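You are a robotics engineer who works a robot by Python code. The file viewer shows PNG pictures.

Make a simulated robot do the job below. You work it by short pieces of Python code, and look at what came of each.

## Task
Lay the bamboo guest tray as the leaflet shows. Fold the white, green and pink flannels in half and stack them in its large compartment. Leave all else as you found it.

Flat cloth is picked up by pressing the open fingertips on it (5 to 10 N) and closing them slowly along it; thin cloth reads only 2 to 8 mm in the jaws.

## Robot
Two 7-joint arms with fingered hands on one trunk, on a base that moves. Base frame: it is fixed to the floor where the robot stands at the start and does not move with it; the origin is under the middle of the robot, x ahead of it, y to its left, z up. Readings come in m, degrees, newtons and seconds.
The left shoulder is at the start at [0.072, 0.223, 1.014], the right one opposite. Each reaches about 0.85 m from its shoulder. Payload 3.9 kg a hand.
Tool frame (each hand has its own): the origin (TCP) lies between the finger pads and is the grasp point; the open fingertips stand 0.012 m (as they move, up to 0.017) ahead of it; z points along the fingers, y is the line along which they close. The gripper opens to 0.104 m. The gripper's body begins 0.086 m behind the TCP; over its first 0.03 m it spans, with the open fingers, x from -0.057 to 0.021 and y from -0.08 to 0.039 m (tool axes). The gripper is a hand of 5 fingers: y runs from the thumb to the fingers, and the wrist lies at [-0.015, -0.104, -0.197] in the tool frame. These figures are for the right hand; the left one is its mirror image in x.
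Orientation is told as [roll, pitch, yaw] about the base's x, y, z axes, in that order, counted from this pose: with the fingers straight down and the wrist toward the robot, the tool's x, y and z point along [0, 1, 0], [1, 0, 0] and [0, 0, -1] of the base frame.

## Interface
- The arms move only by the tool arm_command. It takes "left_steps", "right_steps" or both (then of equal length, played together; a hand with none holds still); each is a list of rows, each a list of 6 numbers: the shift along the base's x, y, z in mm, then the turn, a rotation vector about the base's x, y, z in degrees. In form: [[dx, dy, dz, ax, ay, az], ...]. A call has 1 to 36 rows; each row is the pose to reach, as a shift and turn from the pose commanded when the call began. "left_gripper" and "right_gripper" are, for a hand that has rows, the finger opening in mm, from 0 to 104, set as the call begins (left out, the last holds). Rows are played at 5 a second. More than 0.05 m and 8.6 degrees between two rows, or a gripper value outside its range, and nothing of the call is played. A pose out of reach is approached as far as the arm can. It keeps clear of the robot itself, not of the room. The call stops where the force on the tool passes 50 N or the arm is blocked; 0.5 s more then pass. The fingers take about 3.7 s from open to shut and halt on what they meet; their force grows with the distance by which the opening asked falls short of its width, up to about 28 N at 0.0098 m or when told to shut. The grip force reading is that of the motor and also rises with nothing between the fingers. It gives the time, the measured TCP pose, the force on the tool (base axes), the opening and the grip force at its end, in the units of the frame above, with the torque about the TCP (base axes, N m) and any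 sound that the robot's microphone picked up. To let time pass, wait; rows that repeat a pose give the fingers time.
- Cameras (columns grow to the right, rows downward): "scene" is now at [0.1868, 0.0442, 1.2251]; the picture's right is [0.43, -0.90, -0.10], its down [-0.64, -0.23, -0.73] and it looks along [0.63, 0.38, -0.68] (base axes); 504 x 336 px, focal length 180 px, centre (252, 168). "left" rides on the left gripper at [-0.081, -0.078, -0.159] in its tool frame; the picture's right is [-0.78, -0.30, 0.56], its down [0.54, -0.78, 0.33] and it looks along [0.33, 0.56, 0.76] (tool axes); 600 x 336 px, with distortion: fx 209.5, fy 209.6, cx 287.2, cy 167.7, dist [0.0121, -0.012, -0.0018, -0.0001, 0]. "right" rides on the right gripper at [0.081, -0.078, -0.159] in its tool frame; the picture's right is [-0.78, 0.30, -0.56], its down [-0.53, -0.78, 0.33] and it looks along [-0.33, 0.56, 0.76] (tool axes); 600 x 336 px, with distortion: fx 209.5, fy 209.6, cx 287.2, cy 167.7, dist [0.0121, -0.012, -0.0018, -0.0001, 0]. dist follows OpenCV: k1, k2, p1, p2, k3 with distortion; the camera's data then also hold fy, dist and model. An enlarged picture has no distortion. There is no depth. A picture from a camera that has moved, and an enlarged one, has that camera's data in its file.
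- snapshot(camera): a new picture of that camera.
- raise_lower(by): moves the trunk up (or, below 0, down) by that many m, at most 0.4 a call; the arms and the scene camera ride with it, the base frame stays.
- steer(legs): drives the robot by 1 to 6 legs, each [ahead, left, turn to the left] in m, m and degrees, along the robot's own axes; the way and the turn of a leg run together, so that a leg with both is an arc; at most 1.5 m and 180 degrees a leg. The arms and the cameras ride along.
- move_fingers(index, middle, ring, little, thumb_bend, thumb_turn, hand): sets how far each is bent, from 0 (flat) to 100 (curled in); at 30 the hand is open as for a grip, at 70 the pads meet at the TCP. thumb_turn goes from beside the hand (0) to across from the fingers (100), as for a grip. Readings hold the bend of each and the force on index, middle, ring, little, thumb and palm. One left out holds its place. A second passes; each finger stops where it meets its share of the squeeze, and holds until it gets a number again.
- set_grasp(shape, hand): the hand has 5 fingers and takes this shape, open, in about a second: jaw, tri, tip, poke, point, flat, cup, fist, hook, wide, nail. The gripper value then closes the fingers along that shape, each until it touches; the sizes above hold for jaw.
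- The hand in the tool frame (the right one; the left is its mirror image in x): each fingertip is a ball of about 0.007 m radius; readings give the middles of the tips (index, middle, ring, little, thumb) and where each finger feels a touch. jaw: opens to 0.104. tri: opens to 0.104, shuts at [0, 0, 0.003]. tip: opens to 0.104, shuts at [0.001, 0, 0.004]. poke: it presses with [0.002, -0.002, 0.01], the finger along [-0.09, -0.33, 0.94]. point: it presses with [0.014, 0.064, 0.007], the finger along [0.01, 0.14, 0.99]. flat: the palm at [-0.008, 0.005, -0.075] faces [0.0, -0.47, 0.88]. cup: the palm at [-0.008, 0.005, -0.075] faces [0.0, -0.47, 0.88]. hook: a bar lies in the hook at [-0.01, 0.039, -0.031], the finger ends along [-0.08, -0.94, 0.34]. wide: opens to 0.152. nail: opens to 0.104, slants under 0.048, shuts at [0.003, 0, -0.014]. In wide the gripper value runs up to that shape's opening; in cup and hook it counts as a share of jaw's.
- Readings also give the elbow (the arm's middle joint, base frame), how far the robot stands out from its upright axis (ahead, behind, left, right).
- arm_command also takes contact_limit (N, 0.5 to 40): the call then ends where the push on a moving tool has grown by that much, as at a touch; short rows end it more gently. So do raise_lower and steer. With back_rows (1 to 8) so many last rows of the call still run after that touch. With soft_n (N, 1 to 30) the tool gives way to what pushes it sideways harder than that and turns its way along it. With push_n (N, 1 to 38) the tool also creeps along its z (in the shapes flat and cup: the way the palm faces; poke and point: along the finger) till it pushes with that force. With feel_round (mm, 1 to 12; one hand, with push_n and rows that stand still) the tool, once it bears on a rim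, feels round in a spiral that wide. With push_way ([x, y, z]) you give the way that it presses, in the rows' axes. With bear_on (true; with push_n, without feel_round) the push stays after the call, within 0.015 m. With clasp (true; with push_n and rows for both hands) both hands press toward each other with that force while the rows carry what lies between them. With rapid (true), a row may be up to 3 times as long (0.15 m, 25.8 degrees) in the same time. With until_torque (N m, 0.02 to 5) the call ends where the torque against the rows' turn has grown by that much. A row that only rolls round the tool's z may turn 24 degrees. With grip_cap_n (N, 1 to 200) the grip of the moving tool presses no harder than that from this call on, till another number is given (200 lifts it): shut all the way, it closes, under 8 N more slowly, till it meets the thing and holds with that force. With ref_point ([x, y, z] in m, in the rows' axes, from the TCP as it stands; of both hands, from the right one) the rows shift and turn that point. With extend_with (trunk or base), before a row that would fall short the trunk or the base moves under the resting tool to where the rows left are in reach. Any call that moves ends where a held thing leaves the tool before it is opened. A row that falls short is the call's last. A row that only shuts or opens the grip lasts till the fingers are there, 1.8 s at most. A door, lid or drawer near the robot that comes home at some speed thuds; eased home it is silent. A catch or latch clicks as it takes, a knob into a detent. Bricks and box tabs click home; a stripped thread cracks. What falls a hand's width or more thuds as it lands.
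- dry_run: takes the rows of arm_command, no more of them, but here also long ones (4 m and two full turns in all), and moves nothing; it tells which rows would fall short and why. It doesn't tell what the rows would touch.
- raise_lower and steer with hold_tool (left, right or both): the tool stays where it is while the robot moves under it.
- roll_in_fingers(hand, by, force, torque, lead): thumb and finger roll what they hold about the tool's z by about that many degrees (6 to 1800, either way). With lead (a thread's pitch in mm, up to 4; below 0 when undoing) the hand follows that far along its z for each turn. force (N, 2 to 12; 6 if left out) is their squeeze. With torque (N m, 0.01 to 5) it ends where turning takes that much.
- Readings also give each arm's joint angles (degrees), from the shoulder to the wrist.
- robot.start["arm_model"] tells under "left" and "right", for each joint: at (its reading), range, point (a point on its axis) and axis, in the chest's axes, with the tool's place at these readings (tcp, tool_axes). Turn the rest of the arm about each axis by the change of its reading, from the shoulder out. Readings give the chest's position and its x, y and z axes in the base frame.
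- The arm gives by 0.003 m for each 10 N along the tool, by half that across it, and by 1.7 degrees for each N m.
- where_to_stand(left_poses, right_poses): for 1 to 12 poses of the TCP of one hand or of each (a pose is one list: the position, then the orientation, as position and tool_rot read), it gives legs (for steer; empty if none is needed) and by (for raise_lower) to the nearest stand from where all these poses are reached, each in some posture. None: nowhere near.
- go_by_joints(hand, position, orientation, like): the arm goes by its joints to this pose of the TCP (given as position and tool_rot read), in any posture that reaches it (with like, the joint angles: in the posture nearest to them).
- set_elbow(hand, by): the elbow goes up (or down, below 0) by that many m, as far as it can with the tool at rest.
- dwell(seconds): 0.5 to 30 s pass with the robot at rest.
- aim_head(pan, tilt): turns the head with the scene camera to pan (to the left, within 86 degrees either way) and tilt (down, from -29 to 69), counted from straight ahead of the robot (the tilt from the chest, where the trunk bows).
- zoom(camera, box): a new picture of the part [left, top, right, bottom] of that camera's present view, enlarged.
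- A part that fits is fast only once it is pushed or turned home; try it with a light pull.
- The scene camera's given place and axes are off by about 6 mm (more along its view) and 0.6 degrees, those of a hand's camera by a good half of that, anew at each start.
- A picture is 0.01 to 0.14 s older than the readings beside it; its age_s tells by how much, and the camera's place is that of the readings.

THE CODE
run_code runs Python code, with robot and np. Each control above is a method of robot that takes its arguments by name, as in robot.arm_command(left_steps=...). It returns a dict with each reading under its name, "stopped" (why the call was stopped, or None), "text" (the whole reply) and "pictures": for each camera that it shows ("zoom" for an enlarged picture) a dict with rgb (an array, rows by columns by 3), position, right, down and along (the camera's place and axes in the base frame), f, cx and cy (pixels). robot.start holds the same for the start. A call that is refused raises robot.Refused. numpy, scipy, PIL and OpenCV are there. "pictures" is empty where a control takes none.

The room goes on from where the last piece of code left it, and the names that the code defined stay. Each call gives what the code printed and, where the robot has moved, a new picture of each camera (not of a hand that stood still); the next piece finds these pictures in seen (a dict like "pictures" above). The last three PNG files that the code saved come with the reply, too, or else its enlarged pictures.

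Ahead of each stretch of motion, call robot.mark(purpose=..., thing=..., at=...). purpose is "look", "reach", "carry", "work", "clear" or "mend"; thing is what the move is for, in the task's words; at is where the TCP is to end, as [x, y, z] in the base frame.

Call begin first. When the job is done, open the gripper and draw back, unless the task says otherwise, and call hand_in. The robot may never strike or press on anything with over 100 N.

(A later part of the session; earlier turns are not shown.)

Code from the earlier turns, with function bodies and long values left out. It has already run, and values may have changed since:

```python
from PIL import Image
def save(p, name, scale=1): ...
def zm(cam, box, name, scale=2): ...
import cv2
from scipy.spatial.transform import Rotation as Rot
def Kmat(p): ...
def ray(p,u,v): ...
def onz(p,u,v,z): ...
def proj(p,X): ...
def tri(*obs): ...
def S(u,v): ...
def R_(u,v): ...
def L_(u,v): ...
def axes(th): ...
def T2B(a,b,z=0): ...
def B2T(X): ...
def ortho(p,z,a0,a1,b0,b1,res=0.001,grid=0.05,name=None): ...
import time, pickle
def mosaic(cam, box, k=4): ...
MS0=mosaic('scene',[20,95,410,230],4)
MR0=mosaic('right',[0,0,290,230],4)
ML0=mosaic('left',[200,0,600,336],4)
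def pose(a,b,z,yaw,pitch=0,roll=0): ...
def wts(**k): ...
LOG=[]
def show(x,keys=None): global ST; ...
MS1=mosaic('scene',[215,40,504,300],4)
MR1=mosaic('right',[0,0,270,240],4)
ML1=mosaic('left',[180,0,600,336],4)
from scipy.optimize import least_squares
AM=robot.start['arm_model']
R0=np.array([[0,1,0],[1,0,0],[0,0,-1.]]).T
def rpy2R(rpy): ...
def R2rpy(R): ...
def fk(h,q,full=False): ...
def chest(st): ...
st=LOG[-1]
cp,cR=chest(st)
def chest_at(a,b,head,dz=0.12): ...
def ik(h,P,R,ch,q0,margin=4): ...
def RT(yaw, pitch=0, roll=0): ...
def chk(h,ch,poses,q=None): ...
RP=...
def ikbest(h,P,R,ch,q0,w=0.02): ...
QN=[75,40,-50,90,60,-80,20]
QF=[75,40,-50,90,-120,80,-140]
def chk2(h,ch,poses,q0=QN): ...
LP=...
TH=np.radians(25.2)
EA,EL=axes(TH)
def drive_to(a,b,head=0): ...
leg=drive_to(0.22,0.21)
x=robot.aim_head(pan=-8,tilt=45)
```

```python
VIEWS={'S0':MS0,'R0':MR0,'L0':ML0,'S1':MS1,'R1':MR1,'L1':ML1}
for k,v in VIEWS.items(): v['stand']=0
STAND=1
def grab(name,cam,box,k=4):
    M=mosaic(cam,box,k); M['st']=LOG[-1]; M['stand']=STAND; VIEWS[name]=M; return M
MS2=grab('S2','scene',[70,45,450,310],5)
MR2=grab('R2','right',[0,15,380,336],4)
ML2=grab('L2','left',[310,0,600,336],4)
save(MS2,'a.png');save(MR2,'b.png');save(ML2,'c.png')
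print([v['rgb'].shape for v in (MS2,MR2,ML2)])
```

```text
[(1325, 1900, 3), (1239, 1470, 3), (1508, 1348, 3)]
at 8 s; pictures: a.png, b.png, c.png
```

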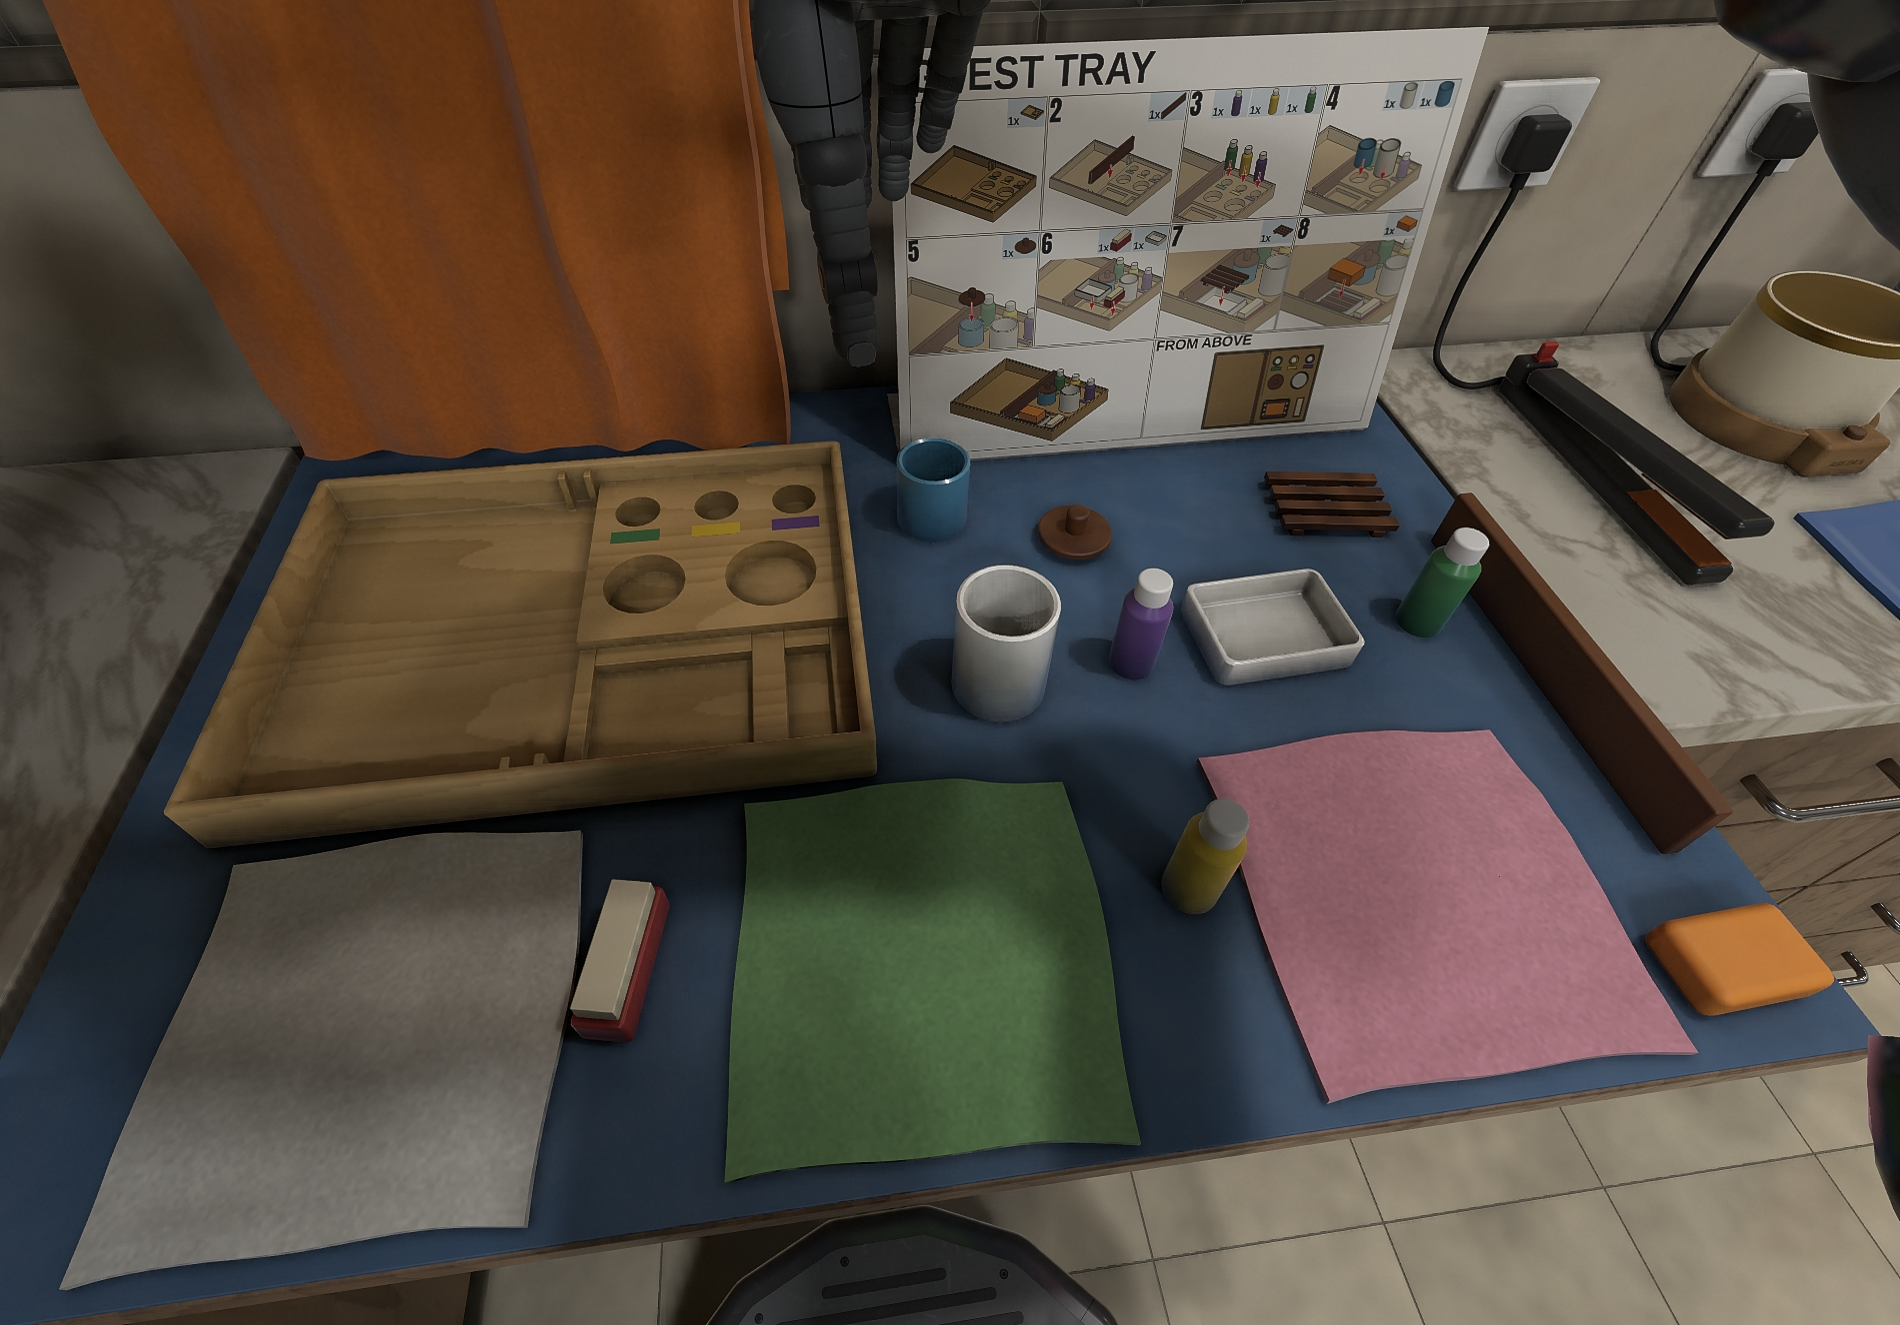

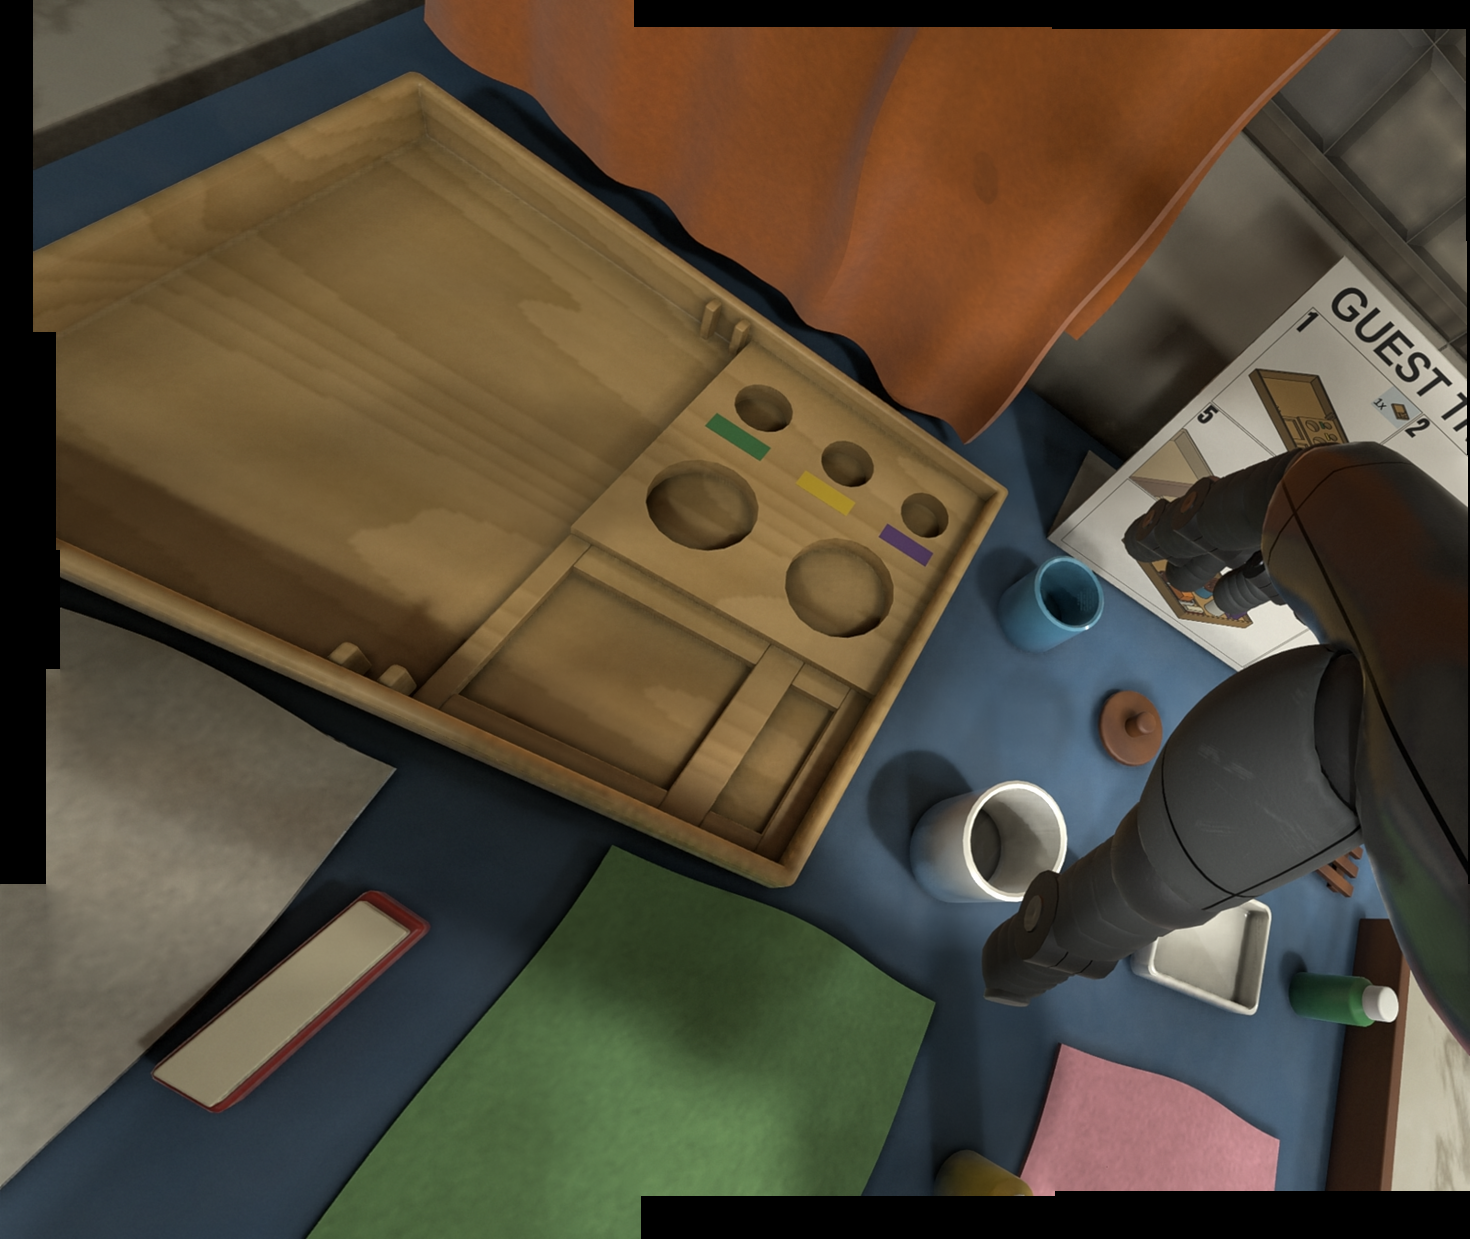

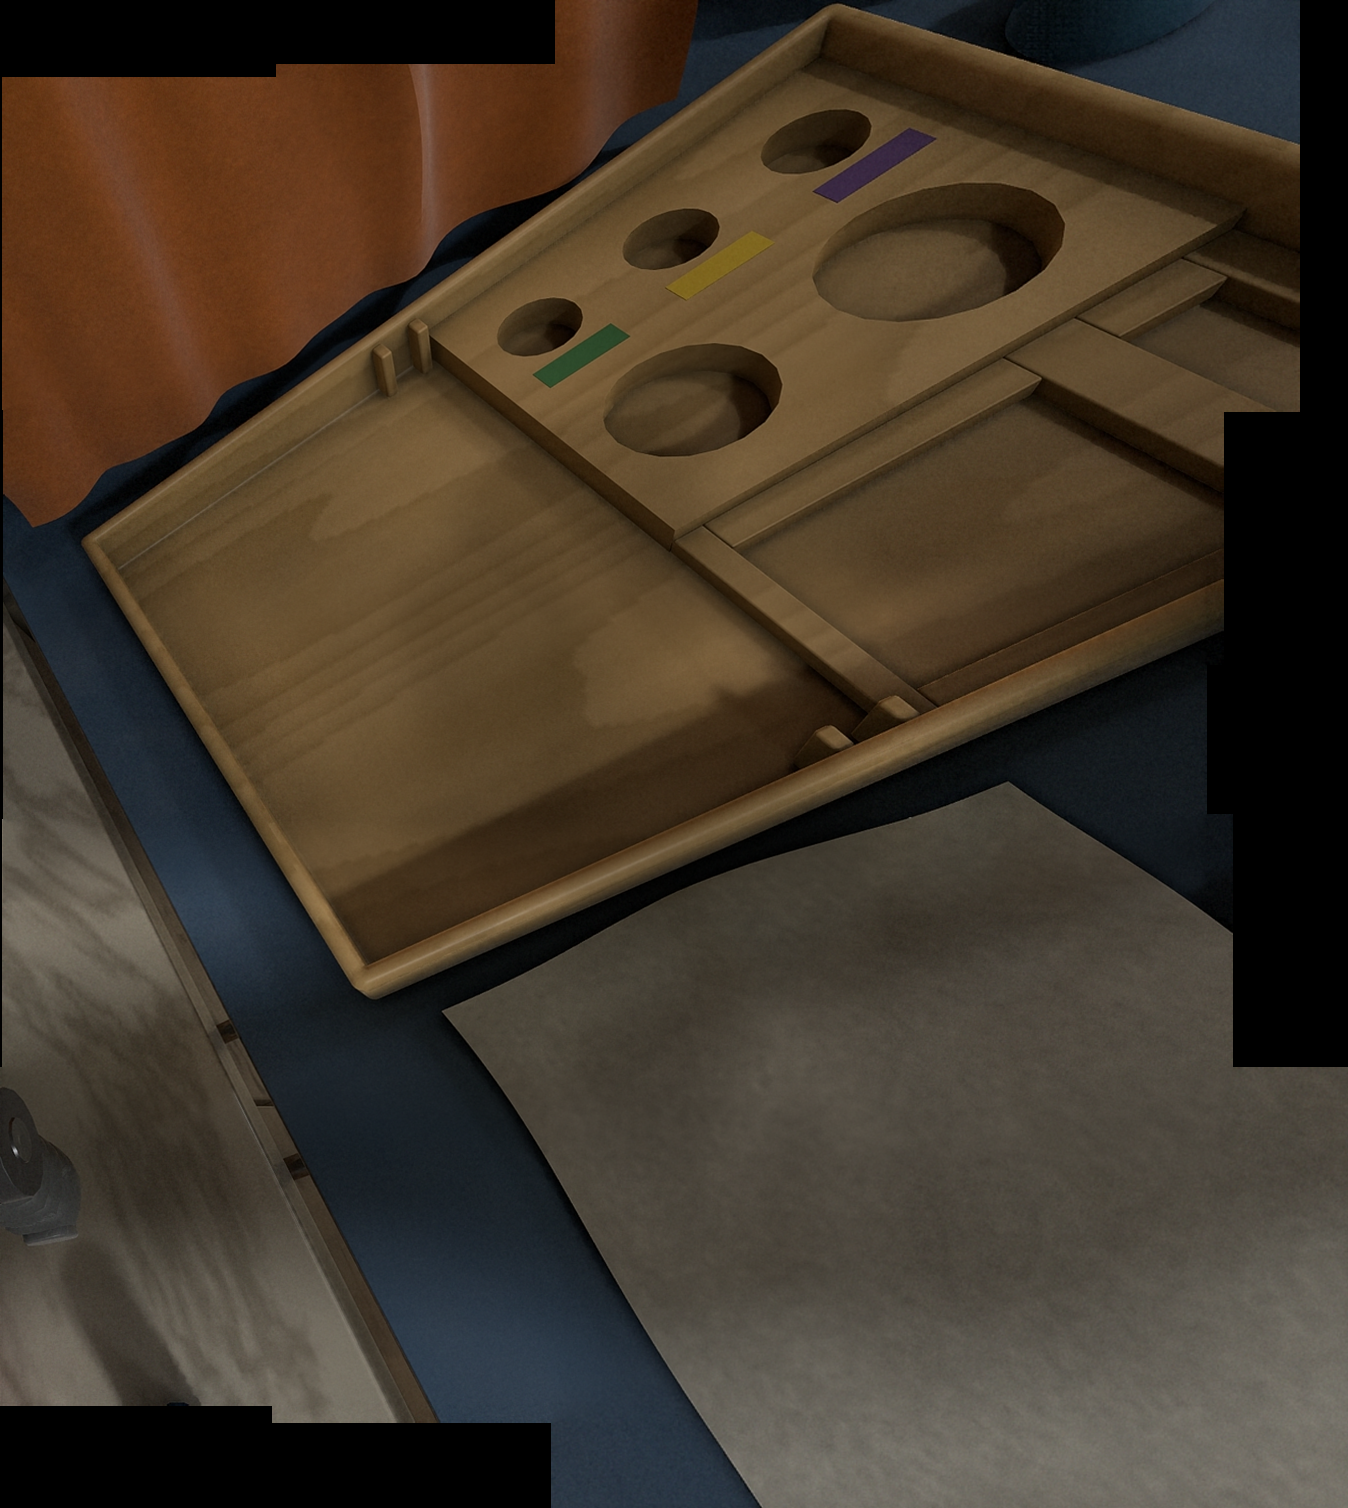

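```python
MAN={
'S2':dict(gFL=(745,803),gFR=(1063,782),gNL=(724,1179),gNR=(1141,1143),pFL=(1198,758),pFR=(1490,730),pNL=(1328,1100),pNR=(1697,1051),wFL=(233,865),wFR=(582,831),wNL=(60,1288),wNR=(528,1225),lg=(635.5,536),ly=(716,528.5),lp=(795.5,522),cy=(1228,818),cp=(1156,582),cg=(1471,540)),
'R2':dict(wFR=(397,769),gFL=(612,845),gFR=(935,1001),pFL=(1062,1043),pFR=(1280,1139),lg=(738,436.5),ly=(825.5,493),lp=(906,545),cg=(1385,1004)),
'L2':dict(wFR=(1008,782),wFL=(442,1012),lg=(581,356),ly=(720,266),lp=(875,165)),
'S1':dict(wFL=(130,349),wFR=(265,410),wNR=(143,515),gFL=(348,443),gFR=(543,536),gNL=(225,557),gNR=(432,686),pFL=(660,581),pFR=(975,721),pNL=(572,760),pNR=(940,974),lg=(389,303),ly=(437,318),lp=(488,334),cy=(625,563),cp=(709,446),cg=(1082,565)),
'S0':dict(wFL=(275,300),wFR=(495,289),wNL=(61,514),wNR=(345,505),gFL=(608,276),gFR=(846,269),gNL=(483,491),gNR=(795,494),pFL=(961,256),pFR=(1222,242),pNL=(958,478),pNR=(1314,470),lg=(604,120),ly=(661,115),lp=(717,110),cy=(900,247),cp=(929,114),cg=(1210,85)),
'R0':dict(pFL=(426,308),pFR=(865,444),pNL=(262,754),pNR=(839,786),gFR=(108,227),cy=(178,305),cg=(927,226)),
'L0':dict(pFL=(838,455),pFR=(1170,18),pNL=(1647,673),gFR=(710,649),gFL=(401,1028),gNR=(1408,1017),wFR=(275,1221),cy=(1033,455),cp=(574,315))}
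CAL={c:np.zeros(6) for c in ('scene','left','right')}   # dt (m, camera axes), dr (rad)
SOFF={0:np.zeros(6),1:np.zeros(6)}  # true = told + offset, stand 1 is the reference
VOFF={}
def corr(p,cal=None,soff=None,voff=None):
    c=CAL[p['cam']] if cal is None else cal
    so=SOFF.get(p.get('stand',STAND),np.zeros(6)) if soff is None else soff
    Rc=np.stack([p['right'],p['down'],p['along']],1); U,_,Vt=np.linalg.svd(Rc);Rc=U@Vt
    pos=np.array(p['position'])+Rc@c[:3]; Rc=Rc@Rot.from_rotvec(c[3:]).as_matrix()
    Rs=Rot.from_rotvec(so[3:]).as_matrix(); piv=np.array([0.5,0.3,0.86])
    pos=piv+Rs@(pos-piv)+so[:3];Rc=Rs@Rc
    if voff is not None:
        pos=pos+voff[:3];Rc=Rot.from_rotvec(voff[3:]).as_matrix()@Rc
    q=dict(p);q.update(position=pos,right=Rc[:,0],down=Rc[:,1],along=Rc[:,2]);return q
def V(n): return corr(VIEWS[n],voff=VOFF.get(n))
def bundle(OBS,free_stands=(0,),sig=1.0,verbose=True):
    # OBS: {point: {view:(u,v)}}
    OBS={k:v for k,v in OBS.items() if len(v)>=2}
    names=list(OBS); vs=sorted({v for o in OBS.values() for v in o})
    byv={v:([i for i,n in enumerate(names) if v in OBS[n]],np.array([OBS[n][v] for n in names if v in OBS[n]],float)) for v in vs}
    cams=['scene','left','right']
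    def unpack(x):
        cal={c:x[6*i:6*i+6] for i,c in enumerate(cams)};k=18
        so={s_:x[k+6*i:k+6*i+6] for i,s_ in enumerate(free_stands)};k+=6*len(free_stands)
        vo={v:x[k+6*i:k+6*i+6] for i,v in enumerate(vs)}
        return cal,so,vo
    def solvepts(cv):
        A=np.zeros((len(names),3,3));b=np.zeros((len(names),3))
        for v in vs:
            p=cv[v];idx,uv=byv[v]
            d=p['along']+np.outer((uv[:,0]-p['cx'])/p['f'],p['right'])+np.outer((uv[:,1]-p['cy'])/p['f'],p['down'])
            d/=np.linalg.norm(d,axis=1)[:,None]
            M=np.eye(3)-d[:,:,None]*d[:,None,:]
            A[idx]+=M;b[idx]+=M@p['position']
        return np.linalg.solve(A,b[...,None])[...,0]
    def f(x,ret=False):
        cal,so,vo=unpack(x)
        cv={v:corr(VIEWS[v],cal[VIEWS[v]['cam']],so.get(VIEWS[v]['stand'],SOFF.get(VIEWS[v]['stand'],np.zeros(6))),vo[v]) for v in vs}
        X=solvepts(cv);res=[];per={}
        for v in vs:
            idx,uv=byv[v];e=(proj(cv[v],X[idx])-uv);per[v]=e
            n=np.linalg.norm(e,axis=1,keepdims=True)/sig
            res.append((e/sig/np.sqrt(1+ (n/2)**2)**0.75).ravel())
        if ret: return X,per
        for c in cams:
            k=1 if c=='scene' else 0.55
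            res.append(cal[c]/(k*np.array([.004,.004,.006,.007,.007,.007])))
        for s_ in so: res.append(so[s_]/np.array([.004,.004,.0005,.001,.001,.005]))
        for v in vs: res.append(vo[v]/np.array([.0005,.0005,.0005,.0012,.0012,.0012]))
        return np.concatenate(res)
    x0=np.concatenate([CAL[c] for c in cams]+[SOFF.get(s_,np.zeros(6)) for s_ in free_stands]+[VOFF.get(v,np.zeros(6)) for v in vs])
    sol=least_squares(f,x0,x_scale=0.001,max_nfev=25)
    cal,so,vo=unpack(sol.x);CAL.update(cal);SOFF.update(so);VOFF.update(vo)
    X,per=f(sol.x,True)
    sd=np.sqrt(np.diag(np.linalg.inv(sol.jac.T@sol.jac)))
    if verbose:
        for i,c in enumerate(cams): print(c,(cal[c][:3]*1000).round(1),np.degrees(cal[c][3:]).round(2),'sd',(sd[6*i:6*i+3]*1000).round(1),np.degrees(sd[6*i+3:6*i+6]).round(2))
        for s_ in so: print('stand',s_,(so[s_][:3]*1000).round(1),np.degrees(so[s_][3:]).round(2))
        for v in vs: print(v,len(per[v]),'med px %.2f'%np.median(np.linalg.norm(per[v],axis=1)),(vo[v][:3]*1000).round(1),np.degrees(vo[v][3:]).round(2))
    return dict(zip(names,X))
OBS={}
for v,d in MAN.items():
    for k,uv in d.items(): OBS.setdefault(k,{})[v]=uv
PT=bundle(OBS)
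for k,X in PT.items(): print(k,B2T(X))
```

```text
scene [-1.5  3.  -4.7] [-0.1  -0.57 -0.04] sd [1.1 1.6 1.6] [0.12 0.12 0.12]
left [ 0.8 -0.2  4.8] [ 0.39 -0.06 -0.22] sd [1.5 1.3 2.1] [0.13 0.14 0.12]
right [ 1.5  0.5 -4.2] [-0.08  0.19 -0.08] sd [1.4 1.4 1.8] [0.13 0.14 0.12]
stand 0 [ 0.8  1.7 -0. ] [ 0.01 -0.01 -0.04]
L0 9 med px 0.99 [-0.  -0.1 -0.1] [-0.02 -0.02 -0.  ]
L2 5 med px 0.49 [0.  0.1 0. ] [ 0.01 -0.01 -0.  ]
R0 7 med px 0.54 [0. 0. 0.] [-0.01 -0.01 -0.  ]
R2 9 med px 0.51 [-0.  -0.1  0.1] [-0.01  0.   -0.  ]
S0 18 med px 0.49 [-0.1  0.1 -0. ] [0.01 0.02 0.01]
S1 17 med px 0.87 [ 0.1 -0.   0.1] [ 0.05 -0.01 -0.01]
S2 18 med px 0.49 [-0.  -0.  -0.1] [-0.02  0.03  0.01]
gFL [0.613  0.268  0.8659]
gFR [0.6037 0.0724 0.865 ]
gNL [0.4171 0.2791 0.8654]
gNR [0.4064 0.0828 0.8666]
pFL [ 0.6089 -0.0173  0.866 ]
pFR [ 0.6059 -0.2131  0.8657]
pNL [ 0.4119 -0.0134  0.8673]
pNR [ 0.4089 -0.2082  0.8673]
wFL [0.6104 0.5598 0.8663]
wFR [0.6075 0.3638 0.8654]
wNL [0.4133 0.5646 0.8654]
wNR [0.4108 0.3671 0.8665]
lg [0.8374 0.3439 0.8872]
ly [0.8375 0.2841 0.8873]
lp [0.8368 0.2247 0.8879]
cy [0.5275 0.0159 0.9448]
cp [0.6919 0.0007 0.9438]
cg [ 0.7028 -0.217   0.9426]
at 8 s; pictures: none, as the robot has not moved
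```

```python
def gray(p):
    if '_g' not in p: p['_g']=np.log(cv2.cvtColor(p['rgb'],cv2.COLOR_RGB2GRAY).astype(np.float32)+8)
    return p['_g']
def patch(n,cv,X,e1,e2,half,res):
    g=gray(VIEWS[n]);k=np.arange(-half,half+1)*res
    P=X+k[None,:,None]*e1+k[:,None,None]*e2
    if (X-cv['position'])@cv['along']<0.05: return None
    uv=proj(cv,P.reshape(-1,3)).reshape(len(k),len(k),2).astype(np.float32)-0.5
    if uv[...,0].min()<2 or uv[...,1].min()<2 or uv[...,0].max()>g.shape[1]-3 or uv[...,1].max()>g.shape[0]-3: return None
    im=cv2.remap(g,uv[...,0],uv[...,1],cv2.INTER_LINEAR)
    if im.min()<np.log(8.5): return None
    return cv2.GaussianBlur(im,(0,0),1.5)-cv2.GaussianBlur(im,(0,0),7)
def match_seed(X,e1,e2,views,CV,res=0.0005,half=24,srch=10,thr=0.75):
    ps={n:patch(n,CV[n],X,e1,e2,half+srch,res) for n in views}
    ps={n:p for n,p in ps.items() if p is not None}
    if len(ps)<2: return {}
    best={}
    for ref in ps:
        T=ps[ref][srch:-srch,srch:-srch]
        gx,gy=cv2.Sobel(T,cv2.CV_32F,1,0),cv2.Sobel(T,cv2.CV_32F,0,1)
        ev=np.linalg.eigvalsh([[(gx*gx).sum(),(gx*gy).sum()],[(gx*gy).sum(),(gy*gy).sum()]])
        if ev[0]<0.15*ev[1]: continue
        out={ref:tuple(proj(CV[ref],X)[0])}
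        for n in ps:
            if n==ref: continue
            m=cv2.matchTemplate(ps[n],T,cv2.TM_CCOEFF_NORMED);j,i=np.unravel_index(m.argmax(),m.shape)
            if m[j,i]<thr or min(i,j)<1 or max(i,j)>2*srch-1: continue
            di=0.5*(m[j,i-1]-m[j,i+1])/(m[j,i-1]-2*m[j,i]+m[j,i+1]);dj=0.5*(m[j-1,i]-m[j+1,i])/(m[j-1,i]-2*m[j,i]+m[j+1,i])
            out[n]=tuple(proj(CV[n],X+(i+di-srch)*res*e1+(j+dj-srch)*res*e2)[0])
        if len(out)>len(best): best=out
    return best if len(best)>=2 else {}
# leaflet plane
lf=[tri((V('S2'),*a),(V('S1'),*b)) for a,b in [((1157,347),(880,326)),((1053,110),(873,96)),((1196,104),(1038,116)),((1045,243),(810,207)),((913,251),(687,183))]]
print([(B2T(x).round(3),e) for x,e in lf])
LF=np.array([x for x,e in lf]);c0=LF.mean(0);nrm=np.linalg.svd(LF-c0)[2][2];print(B2T(nrm))
le2=np.cross(nrm,EL);le2/=np.linalg.norm(le2); le2*=np.sign(le2[2]); le1=np.cross(le2,nrm)
SEEDS=[]
for a in np.arange(0.43,0.60,0.04):
    for b in np.r_[np.arange(-0.19,-0.02,0.04),np.arange(0.10,0.26,0.04),np.arange(0.385,0.55,0.04)]: SEEDS.append((T2B(a,b,0.866),EA,EL,0.0005,'cloth'))
for k in PT:
    if k[0] in 'gpwl' : SEEDS.append((PT[k],EA,EL,0.0004,'cloth' if k[0]!='l' else 'tray'))
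for u in np.arange(-0.3,0.3,0.035):
    for v in np.arange(-0.15,0.12,0.035):
        X=c0+u*le1+v*le2
        if -0.27<B2T(X)[1]<0.1 and X[2]>0.87: SEEDS.append((X,le1,le2,0.0006,'leaf'))
for a in np.arange(0.66,0.87,0.035):
    for b in np.arange(0.42,0.55,0.035): SEEDS.append((T2B(a,b,0.869),EA,EL,0.0006,'tray'))
for a in np.arange(0.2,0.9,0.06):
    for b in np.arange(-0.9,0.6,0.06): SEEDS.append((T2B(a,b,0.0),EA,EL,0.002,'floor'))
for a in np.arange(0.6,1.0,0.04):
    for b in list(np.arange(-0.42,-0.33,0.04))+list(np.arange(0.67,0.8,0.04)): SEEDS.append((T2B(a,b,0.862),EA,EL,0.0007,'marble'))
def automatch(views):
    CV={n:V(n) for n in views};out={}
    for i,(X,e1,e2,res,kind) in enumerate(SEEDS):
        m=match_seed(X,e1,e2,views,CV,res)
        if m: out['%s%d'%(kind,i)]=m
    return out
t=time.time();AUTO=automatch(list(VIEWS));print(time.time()-t,len(AUTO),{k:sum(n.startswith(k) for n in AUTO) for k in ('cloth','tray','leaf','floor','marble')})
PT2=bundle({**OBS,**AUTO},sig=0.6)
for kind in ('cloth','tray','floor','marble'):
    Z=np.array([B2T(X) for n,X in PT2.items() if n.startswith(kind)])
    if len(Z)>3: print(kind,np.median(Z[:,2]),np.percentile(Z[:,2],[20,80]))
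```

```text
[(array([ 0.936, -0.077,  0.953]), [0.001, 0.001]), (array([0.974, 0.021, 1.12 ]), [0.0001, 0.0001]), (array([ 0.973, -0.08 ,  1.12 ]), [0.0006, 0.0006]), (array([0.964, 0.019, 1.031]), [0.0001, 0.0001]), (array([0.961, 0.119, 1.032]), [0.0002, 0.0002])]
[-0.9793  0.0396  0.1986]
6.333904266357422 189 {'cloth': 78, 'tray': 17, 'leaf': 57, 'floor': 6, 'marble': 31}
scene [-1.1  3.8 -4.2] [-0.03 -0.56 -0.03] sd [0.7 1.3 1.4] [0.08 0.1  0.1 ]
left [ 0.1 -0.2  6.5] [ 0.42 -0.04 -0.23] sd [1.3 1.2 1.8] [0.1  0.08 0.1 ]
right [ 2.4 -0.2 -3.3] [-0.06  0.13 -0.1 ] sd [1.2 1.  1.6] [0.09 0.09 0.1 ]
stand 0 [ 0.7  0.2 -0. ] [-0.02  0.01 -0.01]
L0 63 med px 0.22 [ 0.  -0.1 -0. ] [ 0.01 -0.   -0.01]
L1 96 med px 0.14 [ 0.1 -0.2 -0.3] [-0.02 -0.02 -0.01]
L2 37 med px 0.21 [-0.1  0.2  0.2] [-0.   -0.02  0.01]
R0 42 med px 0.21 [0.1 0.1 0.2] [-0.02  0.02  0.02]
R1 39 med px 0.13 [-0.1  0.   0.1] [-0.01  0.   -0.  ]
R2 57 med px 0.21 [ 0.1 -0.2 -0.1] [ 0.02 -0.02 -0.02]
S0 127 med px 0.11 [-0.2  0.1  0. ] [-0.    0.03  0.  ]
S1 173 med px 0.08 [ 0.1  0.  -0. ] [ 0.03 -0.01  0.01]
S2 193 med px 0.09 [ 0. -0. -0.] [-0.01  0.01  0.  ]
cloth 0.8630881038187102 [0.8626 0.8638]
tray 0.8665913312526968 [0.8664 0.8668]
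floor 0.018883854342925603 [-0.0428  0.0246]
marble 0.8581806310007102 [0.8575 0.8587]
at 8 s; pictures: none, as the robot has not moved
```

```python
def T3(**k):
    X,e=tri(*[(V(n),*uv) for n,uv in k.items()]); return B2T(X),e
def crop(n,X,half=0.03,scale=None,marks=None,size=420):
    p=V(n);uv=proj(p,T2B(*X))[0];d=(T2B(*X)-p['position'])@p['along'];hp=half*p['f']/d
    sc=size/(2*hp);M=np.array([[sc,0,size/2-uv[0]*sc+0.5*(sc-1)],[0,sc,size/2-uv[1]*sc+0.5*(sc-1)]])
    im=cv2.warpAffine(p['rgb'],M,(size,size),flags=cv2.INTER_CUBIC)
    im=np.clip(im.astype(float)*(110/max(im.mean(),30)),0,255).astype(np.uint8)
    if marks:
        for line in marks:
            q=(proj(p,np.array([T2B(*x) for x in line]))-uv)*sc+size/2-0.5
            if len(q)==1: cv2.circle(im,tuple(np.round(q[0]).astype(int)),2,(0,255,255),-1)
            else: cv2.polylines(im,[np.round(q*16).astype(np.int32)],False,(0,255,255),1,cv2.LINE_AA,4)
    cv2.putText(im,n,(4,14),0,0.5,(255,255,0),1)
    return im
def sheet(ims,name,cols=3):
    while len(ims)%cols: ims.append(np.zeros_like(ims[0]))
    Image.fromarray(np.vstack([np.hstack(ims[i:i+cols]) for i in range(0,len(ims),cols)])).save(name)
for k in ('lg','ly','lp','cy','cp','cg','gFL','gFR'): print(k,B2T(PT2[k]))
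print('back ribs',T3(S2=(562,477),R2=(713,303),L2=(381,349)),T3(S2=(588,475),R2=(743,325),L2=(418,325)))
print('front ribs',T3(S2=(504,763),R2=(345,655),L2=(832,738)),T3(S2=(539,759),R2=(394,677),L2=(897,708)))
print('block corner',T3(S2=(577,643),R2=(572,528),L2=(675,535)))
print('rim FL',T3(S2=(322,484),R2=(415,77),L2=(90,541)),'FR',T3(S2=(835,445),R2=(1001,490),L2=(835,12)))
print('rim NL',T3(S2=(174,810),L2=(368,980)),'NR',T3(S2=(869,735),R2=(785,872)))
print('pocket',T3(R2=(574,566),L2=(738,548),S2=(594,668)),T3(R2=(756,665),L2=(1042,376),S2=(752,651)),T3(R2=(790,683),L2=(1119,336),S2=(785,648)),T3(R2=(838,708),L2=(1227,276),S2=(829,644)))
print('div near top',T3(S2=(1731,812),S0=(1389,276),R0=(1004,583)),T3(S2=(1716,816),S0=(1372,277),R0=(988,582)))
print('div far top',T3(S2=(1472,492),S0=(1255,73),R0=(997,219)),T3(S2=(1458,494),S0=(1241,73),R0=(985,212)))
print('div near bot',T3(S2=(1668,853),S0=(1350,331),R0=(951,610)))
```

```text
lg [0.8401 0.3439 0.8849]
ly [0.8401 0.2838 0.885 ]
lp [0.8394 0.2241 0.8856]
cy [0.5285 0.0144 0.9429]
cp [ 0.6939 -0.001   0.9418]
cg [ 0.7049 -0.2196  0.9406]
gFL [0.6145 0.2676 0.8635]
gFR [0.6051 0.0711 0.8627]
back ribs (array([0.9031, 0.4015, 0.898 ]), [0.0015, 0.0008, 0.0012]) (array([0.9029, 0.3817, 0.8973]), [0.001, 0.0005, 0.0008])
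front ribs (array([0.6391, 0.4019, 0.8983]), [0.0006, 0.0009, 0.0004]) (array([0.6392, 0.3823, 0.8983]), [0.0004, 0.0007, 0.0003])
block corner (array([0.7405, 0.376 , 0.8825]), [0.0007, 0.0004, 0.0009])
rim FL (array([0.9096, 0.5784, 0.9031]), [0.0008, 0.0008, 0.0004]) FR (array([0.9092, 0.1884, 0.9017]), [0.0009, 0.0015, 0.0007])
rim NL (array([0.6288, 0.5779, 0.9025]), [0.0001, 0.0001]) NR (array([0.6316, 0.1895, 0.8975]), [0.0013, 0.0013])
pocket (array([0.7241, 0.364 , 0.8765]), [0.0012, 0.0006, 0.0011]) (array([0.7252, 0.2597, 0.8759]), [0.0004, 0.0007, 0.0003]) (array([0.7249, 0.2377, 0.8761]), [0.0007, 0.0005, 0.0006]) (array([0.7253, 0.207 , 0.8756]), [0.0002, 0.0005, 0.0006])
div near top (array([ 0.5143, -0.2818,  0.9066]), [0.0005, 0.0004, 0.0002]) (array([ 0.5127, -0.2712,  0.9076]), [0.0008, 0.0007, 0.0004])
div far top (array([ 0.7861, -0.2849,  0.9052]), [0.0006, 0.001, 0.0012]) (array([ 0.7859, -0.2739,  0.9057]), [0.0004, 0.0003, 0.0003])
div near bot (array([ 0.5122, -0.2712,  0.8627]), [0.0007, 0.0008, 0.0007])
at 8 s; pictures: none, as the robot has not moved
```

```python
def box(a0,a1,b0,b1,z0,z1,yaw=0,top_only=False):
    c=np.array([(a0+a1)/2,(b0+b1)/2]);Rz=Rot.from_euler('z',yaw,degrees=True).as_matrix()[:2,:2]
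    q=[c+Rz@(np.array(p)-c) for p in [(a0,b0),(a1,b0),(a1,b1),(a0,b1),(a0,b0)]]
    L=[[(*p,z1) for p in q]]
    if not top_only: L+=[[(*p,z0) for p in q]]+[[(*p,z0),(*p,z1)] for p in q[:4]]
    return L
def circ(a,b,z,r): return [[(a+r*np.cos(t),b+r*np.sin(t),z) for t in np.linspace(0,2*np.pi,41)]]
def orthoV(n,z,a0,a1,b0,b1,res=0.0002,grid=0.01,gain=True):
    p=V(n) if isinstance(n,str) else n
    A=np.arange(a1,a0,-res)-res/2;B=np.arange(b1,b0,-res)-res/2
    AA,BB=np.meshgrid(A,B,indexing='ij');X=AA[...,None]*EA+BB[...,None]*EL+np.array([0,0,z])
    uv=proj(p,X.reshape(-1,3)).reshape(len(A),len(B),2).astype(np.float32)-0.5
    im=cv2.remap(p['rgb'],uv[...,0],uv[...,1],cv2.INTER_CUBIC)
    if gain: im=np.clip(im.astype(float)*(115/max(im[im.sum(2)>0].mean() if im.any() else 1,30)),0,255).astype(np.uint8)
    if grid:
        ov=im.copy()
        for a in np.arange(np.ceil(a0/grid-1e-6)*grid,a1,grid):
            y=int(round((a1-a)/res)); cv2.line(ov,(0,y),(im.shape[1],y),(0,255,255),1)
        for b in np.arange(np.ceil(b0/grid-1e-6)*grid,b1,grid):
            x=int(round((b1-b)/res)); cv2.line(ov,(x,0),(x,im.shape[0]),(0,255,255),1)
        im=cv2.addWeighted(ov,0.3,im,0.7,0)
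        for a in np.arange(np.ceil(a0/grid-1e-6)*grid,a1,grid):
            y=int(round((a1-a)/res)); cv2.putText(im,'%d'%round(a*1000),(2,y-2),0,0.35,(255,255,255),1)
        for b in np.arange(np.ceil(b0/grid-1e-6)*grid,b1,grid):
            x=int(round((b1-b)/res)); cv2.putText(im,'%d'%round(b*1000),(x+2,im.shape[0]-4),0,0.35,(255,255,255),1)
    if isinstance(n,str): cv2.putText(im,n+' z%.3f'%z,(30,14),0,0.5,(255,255,0),1)
    return im
sheet([orthoV(n,0.898,0.88,0.925,0.365,0.42,0.000125) for n in ('S2','R2','L2')]+[orthoV(n,0.898,0.615,0.66,0.365,0.42,0.000125)[:360,:440] for n in ('S2','R2','L2')],'a.png') if False else None
def fit(ims):
    h=min(i.shape[0] for i in ims);w=min(i.shape[1] for i in ims);return [i[:h,:w] for i in ims]
sheet(fit([orthoV(n,0.898,0.88,0.925,0.365,0.42,0.000125) for n in ('S2','R2','L2')]+[orthoV(n,0.898,0.615,0.66,0.365,0.42,0.000125) for n in ('S2','R2','L2')]),'a.png')
sheet(fit([orthoV(n,0.8845,0.73,0.92,0.18,0.39,0.00033) for n in ('S2','R2','L2')]),'b.png')
sheet(fit([orthoV(n,0.876,0.62,0.76,0.18,0.39,0.00033) for n in ('S2','R2','L2')]),'c.png')
```

```text
at 8 s; pictures: a.png, b.png, c.png
```

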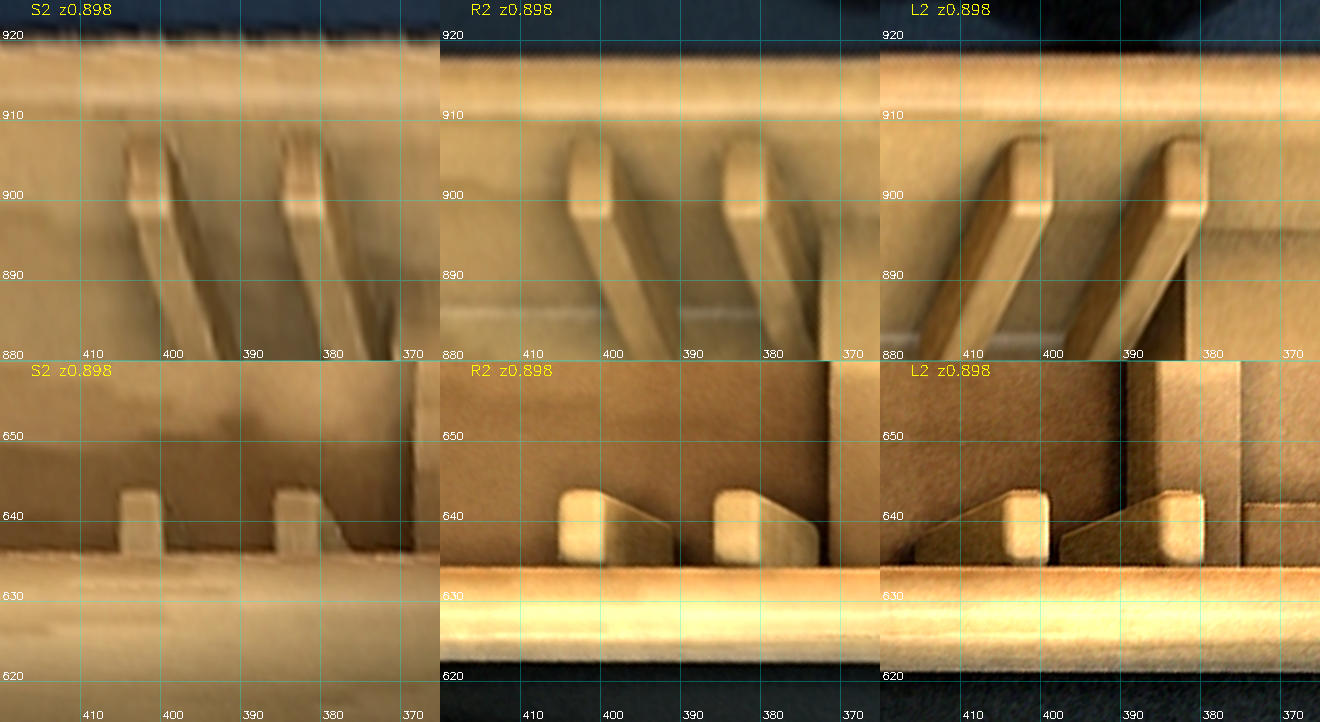

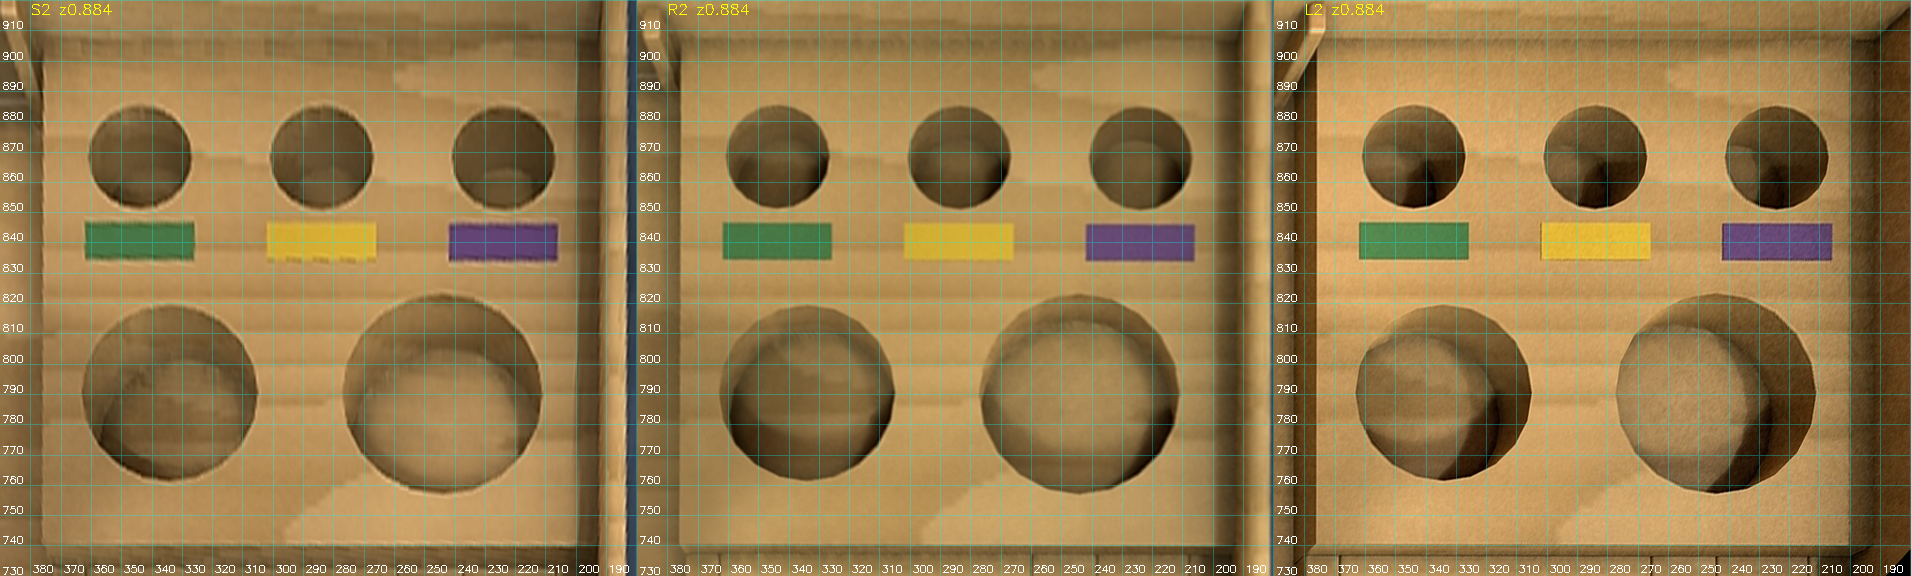

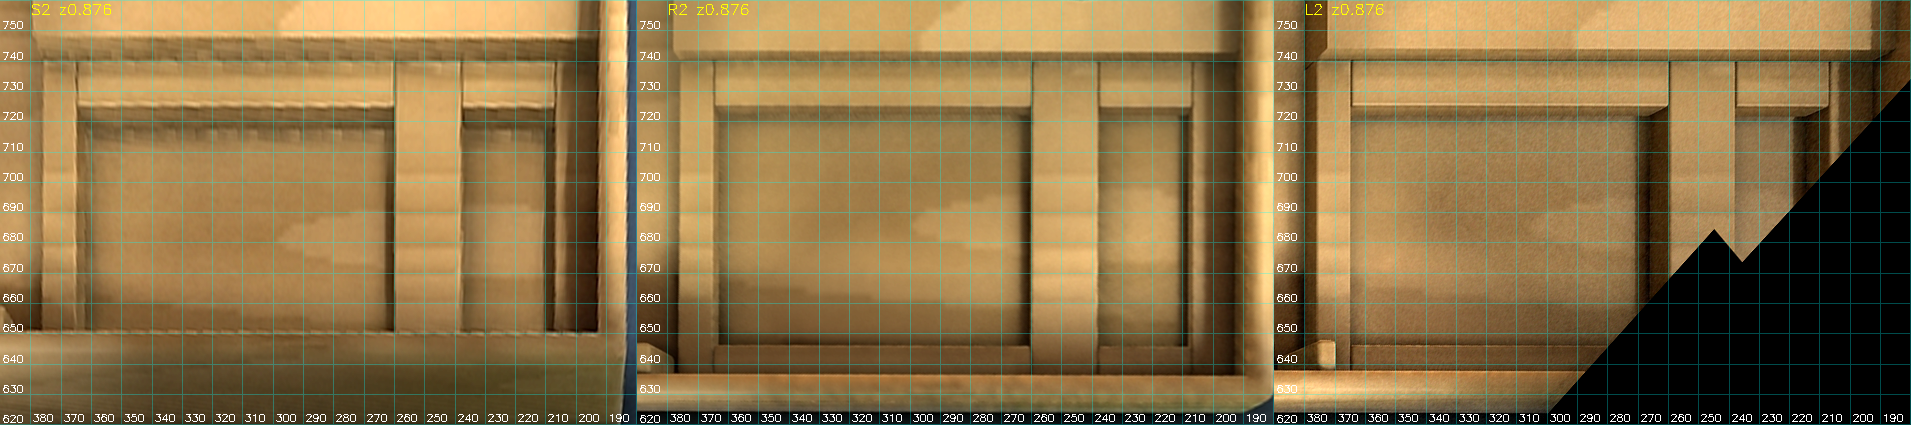

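```python
print('cup',T3(S2=(1008,601),S1=(583,405),R2=(1015,841),L0=(441,526)))
print('jar',T3(S2=(934,458),S1=(608,333),R2=(1070,593),L0=(228,487)))
print('knob',T3(S2=(1077,512),S1=(702,413),R2=(1143,722),L0=(419,369)))
print('brush',T3(S2=(613,880),R2=(362,900),S1=(263,423)),T3(S2=(654,882),R2=(410,930),S1=(279,431)),T3(S2=(617,1013),R2=(210,1107),S1=(229,465)),T3(S2=(573,1011),R2=(153,1074),S1=(213,457)))
print('dish',T3(S2=(1189,578),R0=(570,116),L0=(615,300)),T3(S2=(1361,642),R0=(770,290),L0=(884,118)))
print('grate',T3(S2=(1265,472),R0=(813,89),S1=(930,474)),T3(S2=(1398,521),R0=(925,214)))
sheet(fit([orthoV(n,0.9065,0.50,0.80,-0.31,-0.25,0.0003) for n in ('S2','S0','R0','R1','L1')]),'a.png',5)
sheet(fit([orthoV(n,0.9415,a-0.025,a+0.025,b-0.025,b+0.025,0.00015) for a,b in [(0.5285,0.0144),(0.694,-0.001),(0.705,-0.2196)] for n in ('S2','S1','R1','L1')]),'b.png',4)
```

```text
cup (array([0.687 , 0.095 , 0.9432]), [0.0012, 0.0007, 0.0009, 0.001])
jar (array([0.8602, 0.1155, 0.9171]), [0.0022, 0.0016, 0.0004, 0.0005])
knob (array([0.8202, 0.0091, 0.8876]), [0.001, 0.0003, 0.0016, 0.0021])
brush (array([0.5601, 0.3349, 0.892 ]), [0.0003, 0.0003, 0.0006]) (array([0.5558, 0.3133, 0.8945]), [0.0013, 0.0006, 0.0012]) (array([0.4895, 0.3271, 0.8929]), [0.0005, 0.0013, 0.0008]) (array([0.4937, 0.3489, 0.8891]), [0.0008, 0.0012, 0.0012])
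dish (array([ 0.7375, -0.0519,  0.8856]), [0.0054, 0.0033, 0.0023]) (array([ 0.674 , -0.1523,  0.8826]), [0.0008, 0.0005, 0.0009])
grate (array([ 0.8687, -0.1667,  0.8693]), [0.0005, 0.0009, 0.0007]) (array([ 0.7939, -0.2433,  0.8758]), [0.0013, 0.0013])
at 8 s; pictures: a.png, b.png
```

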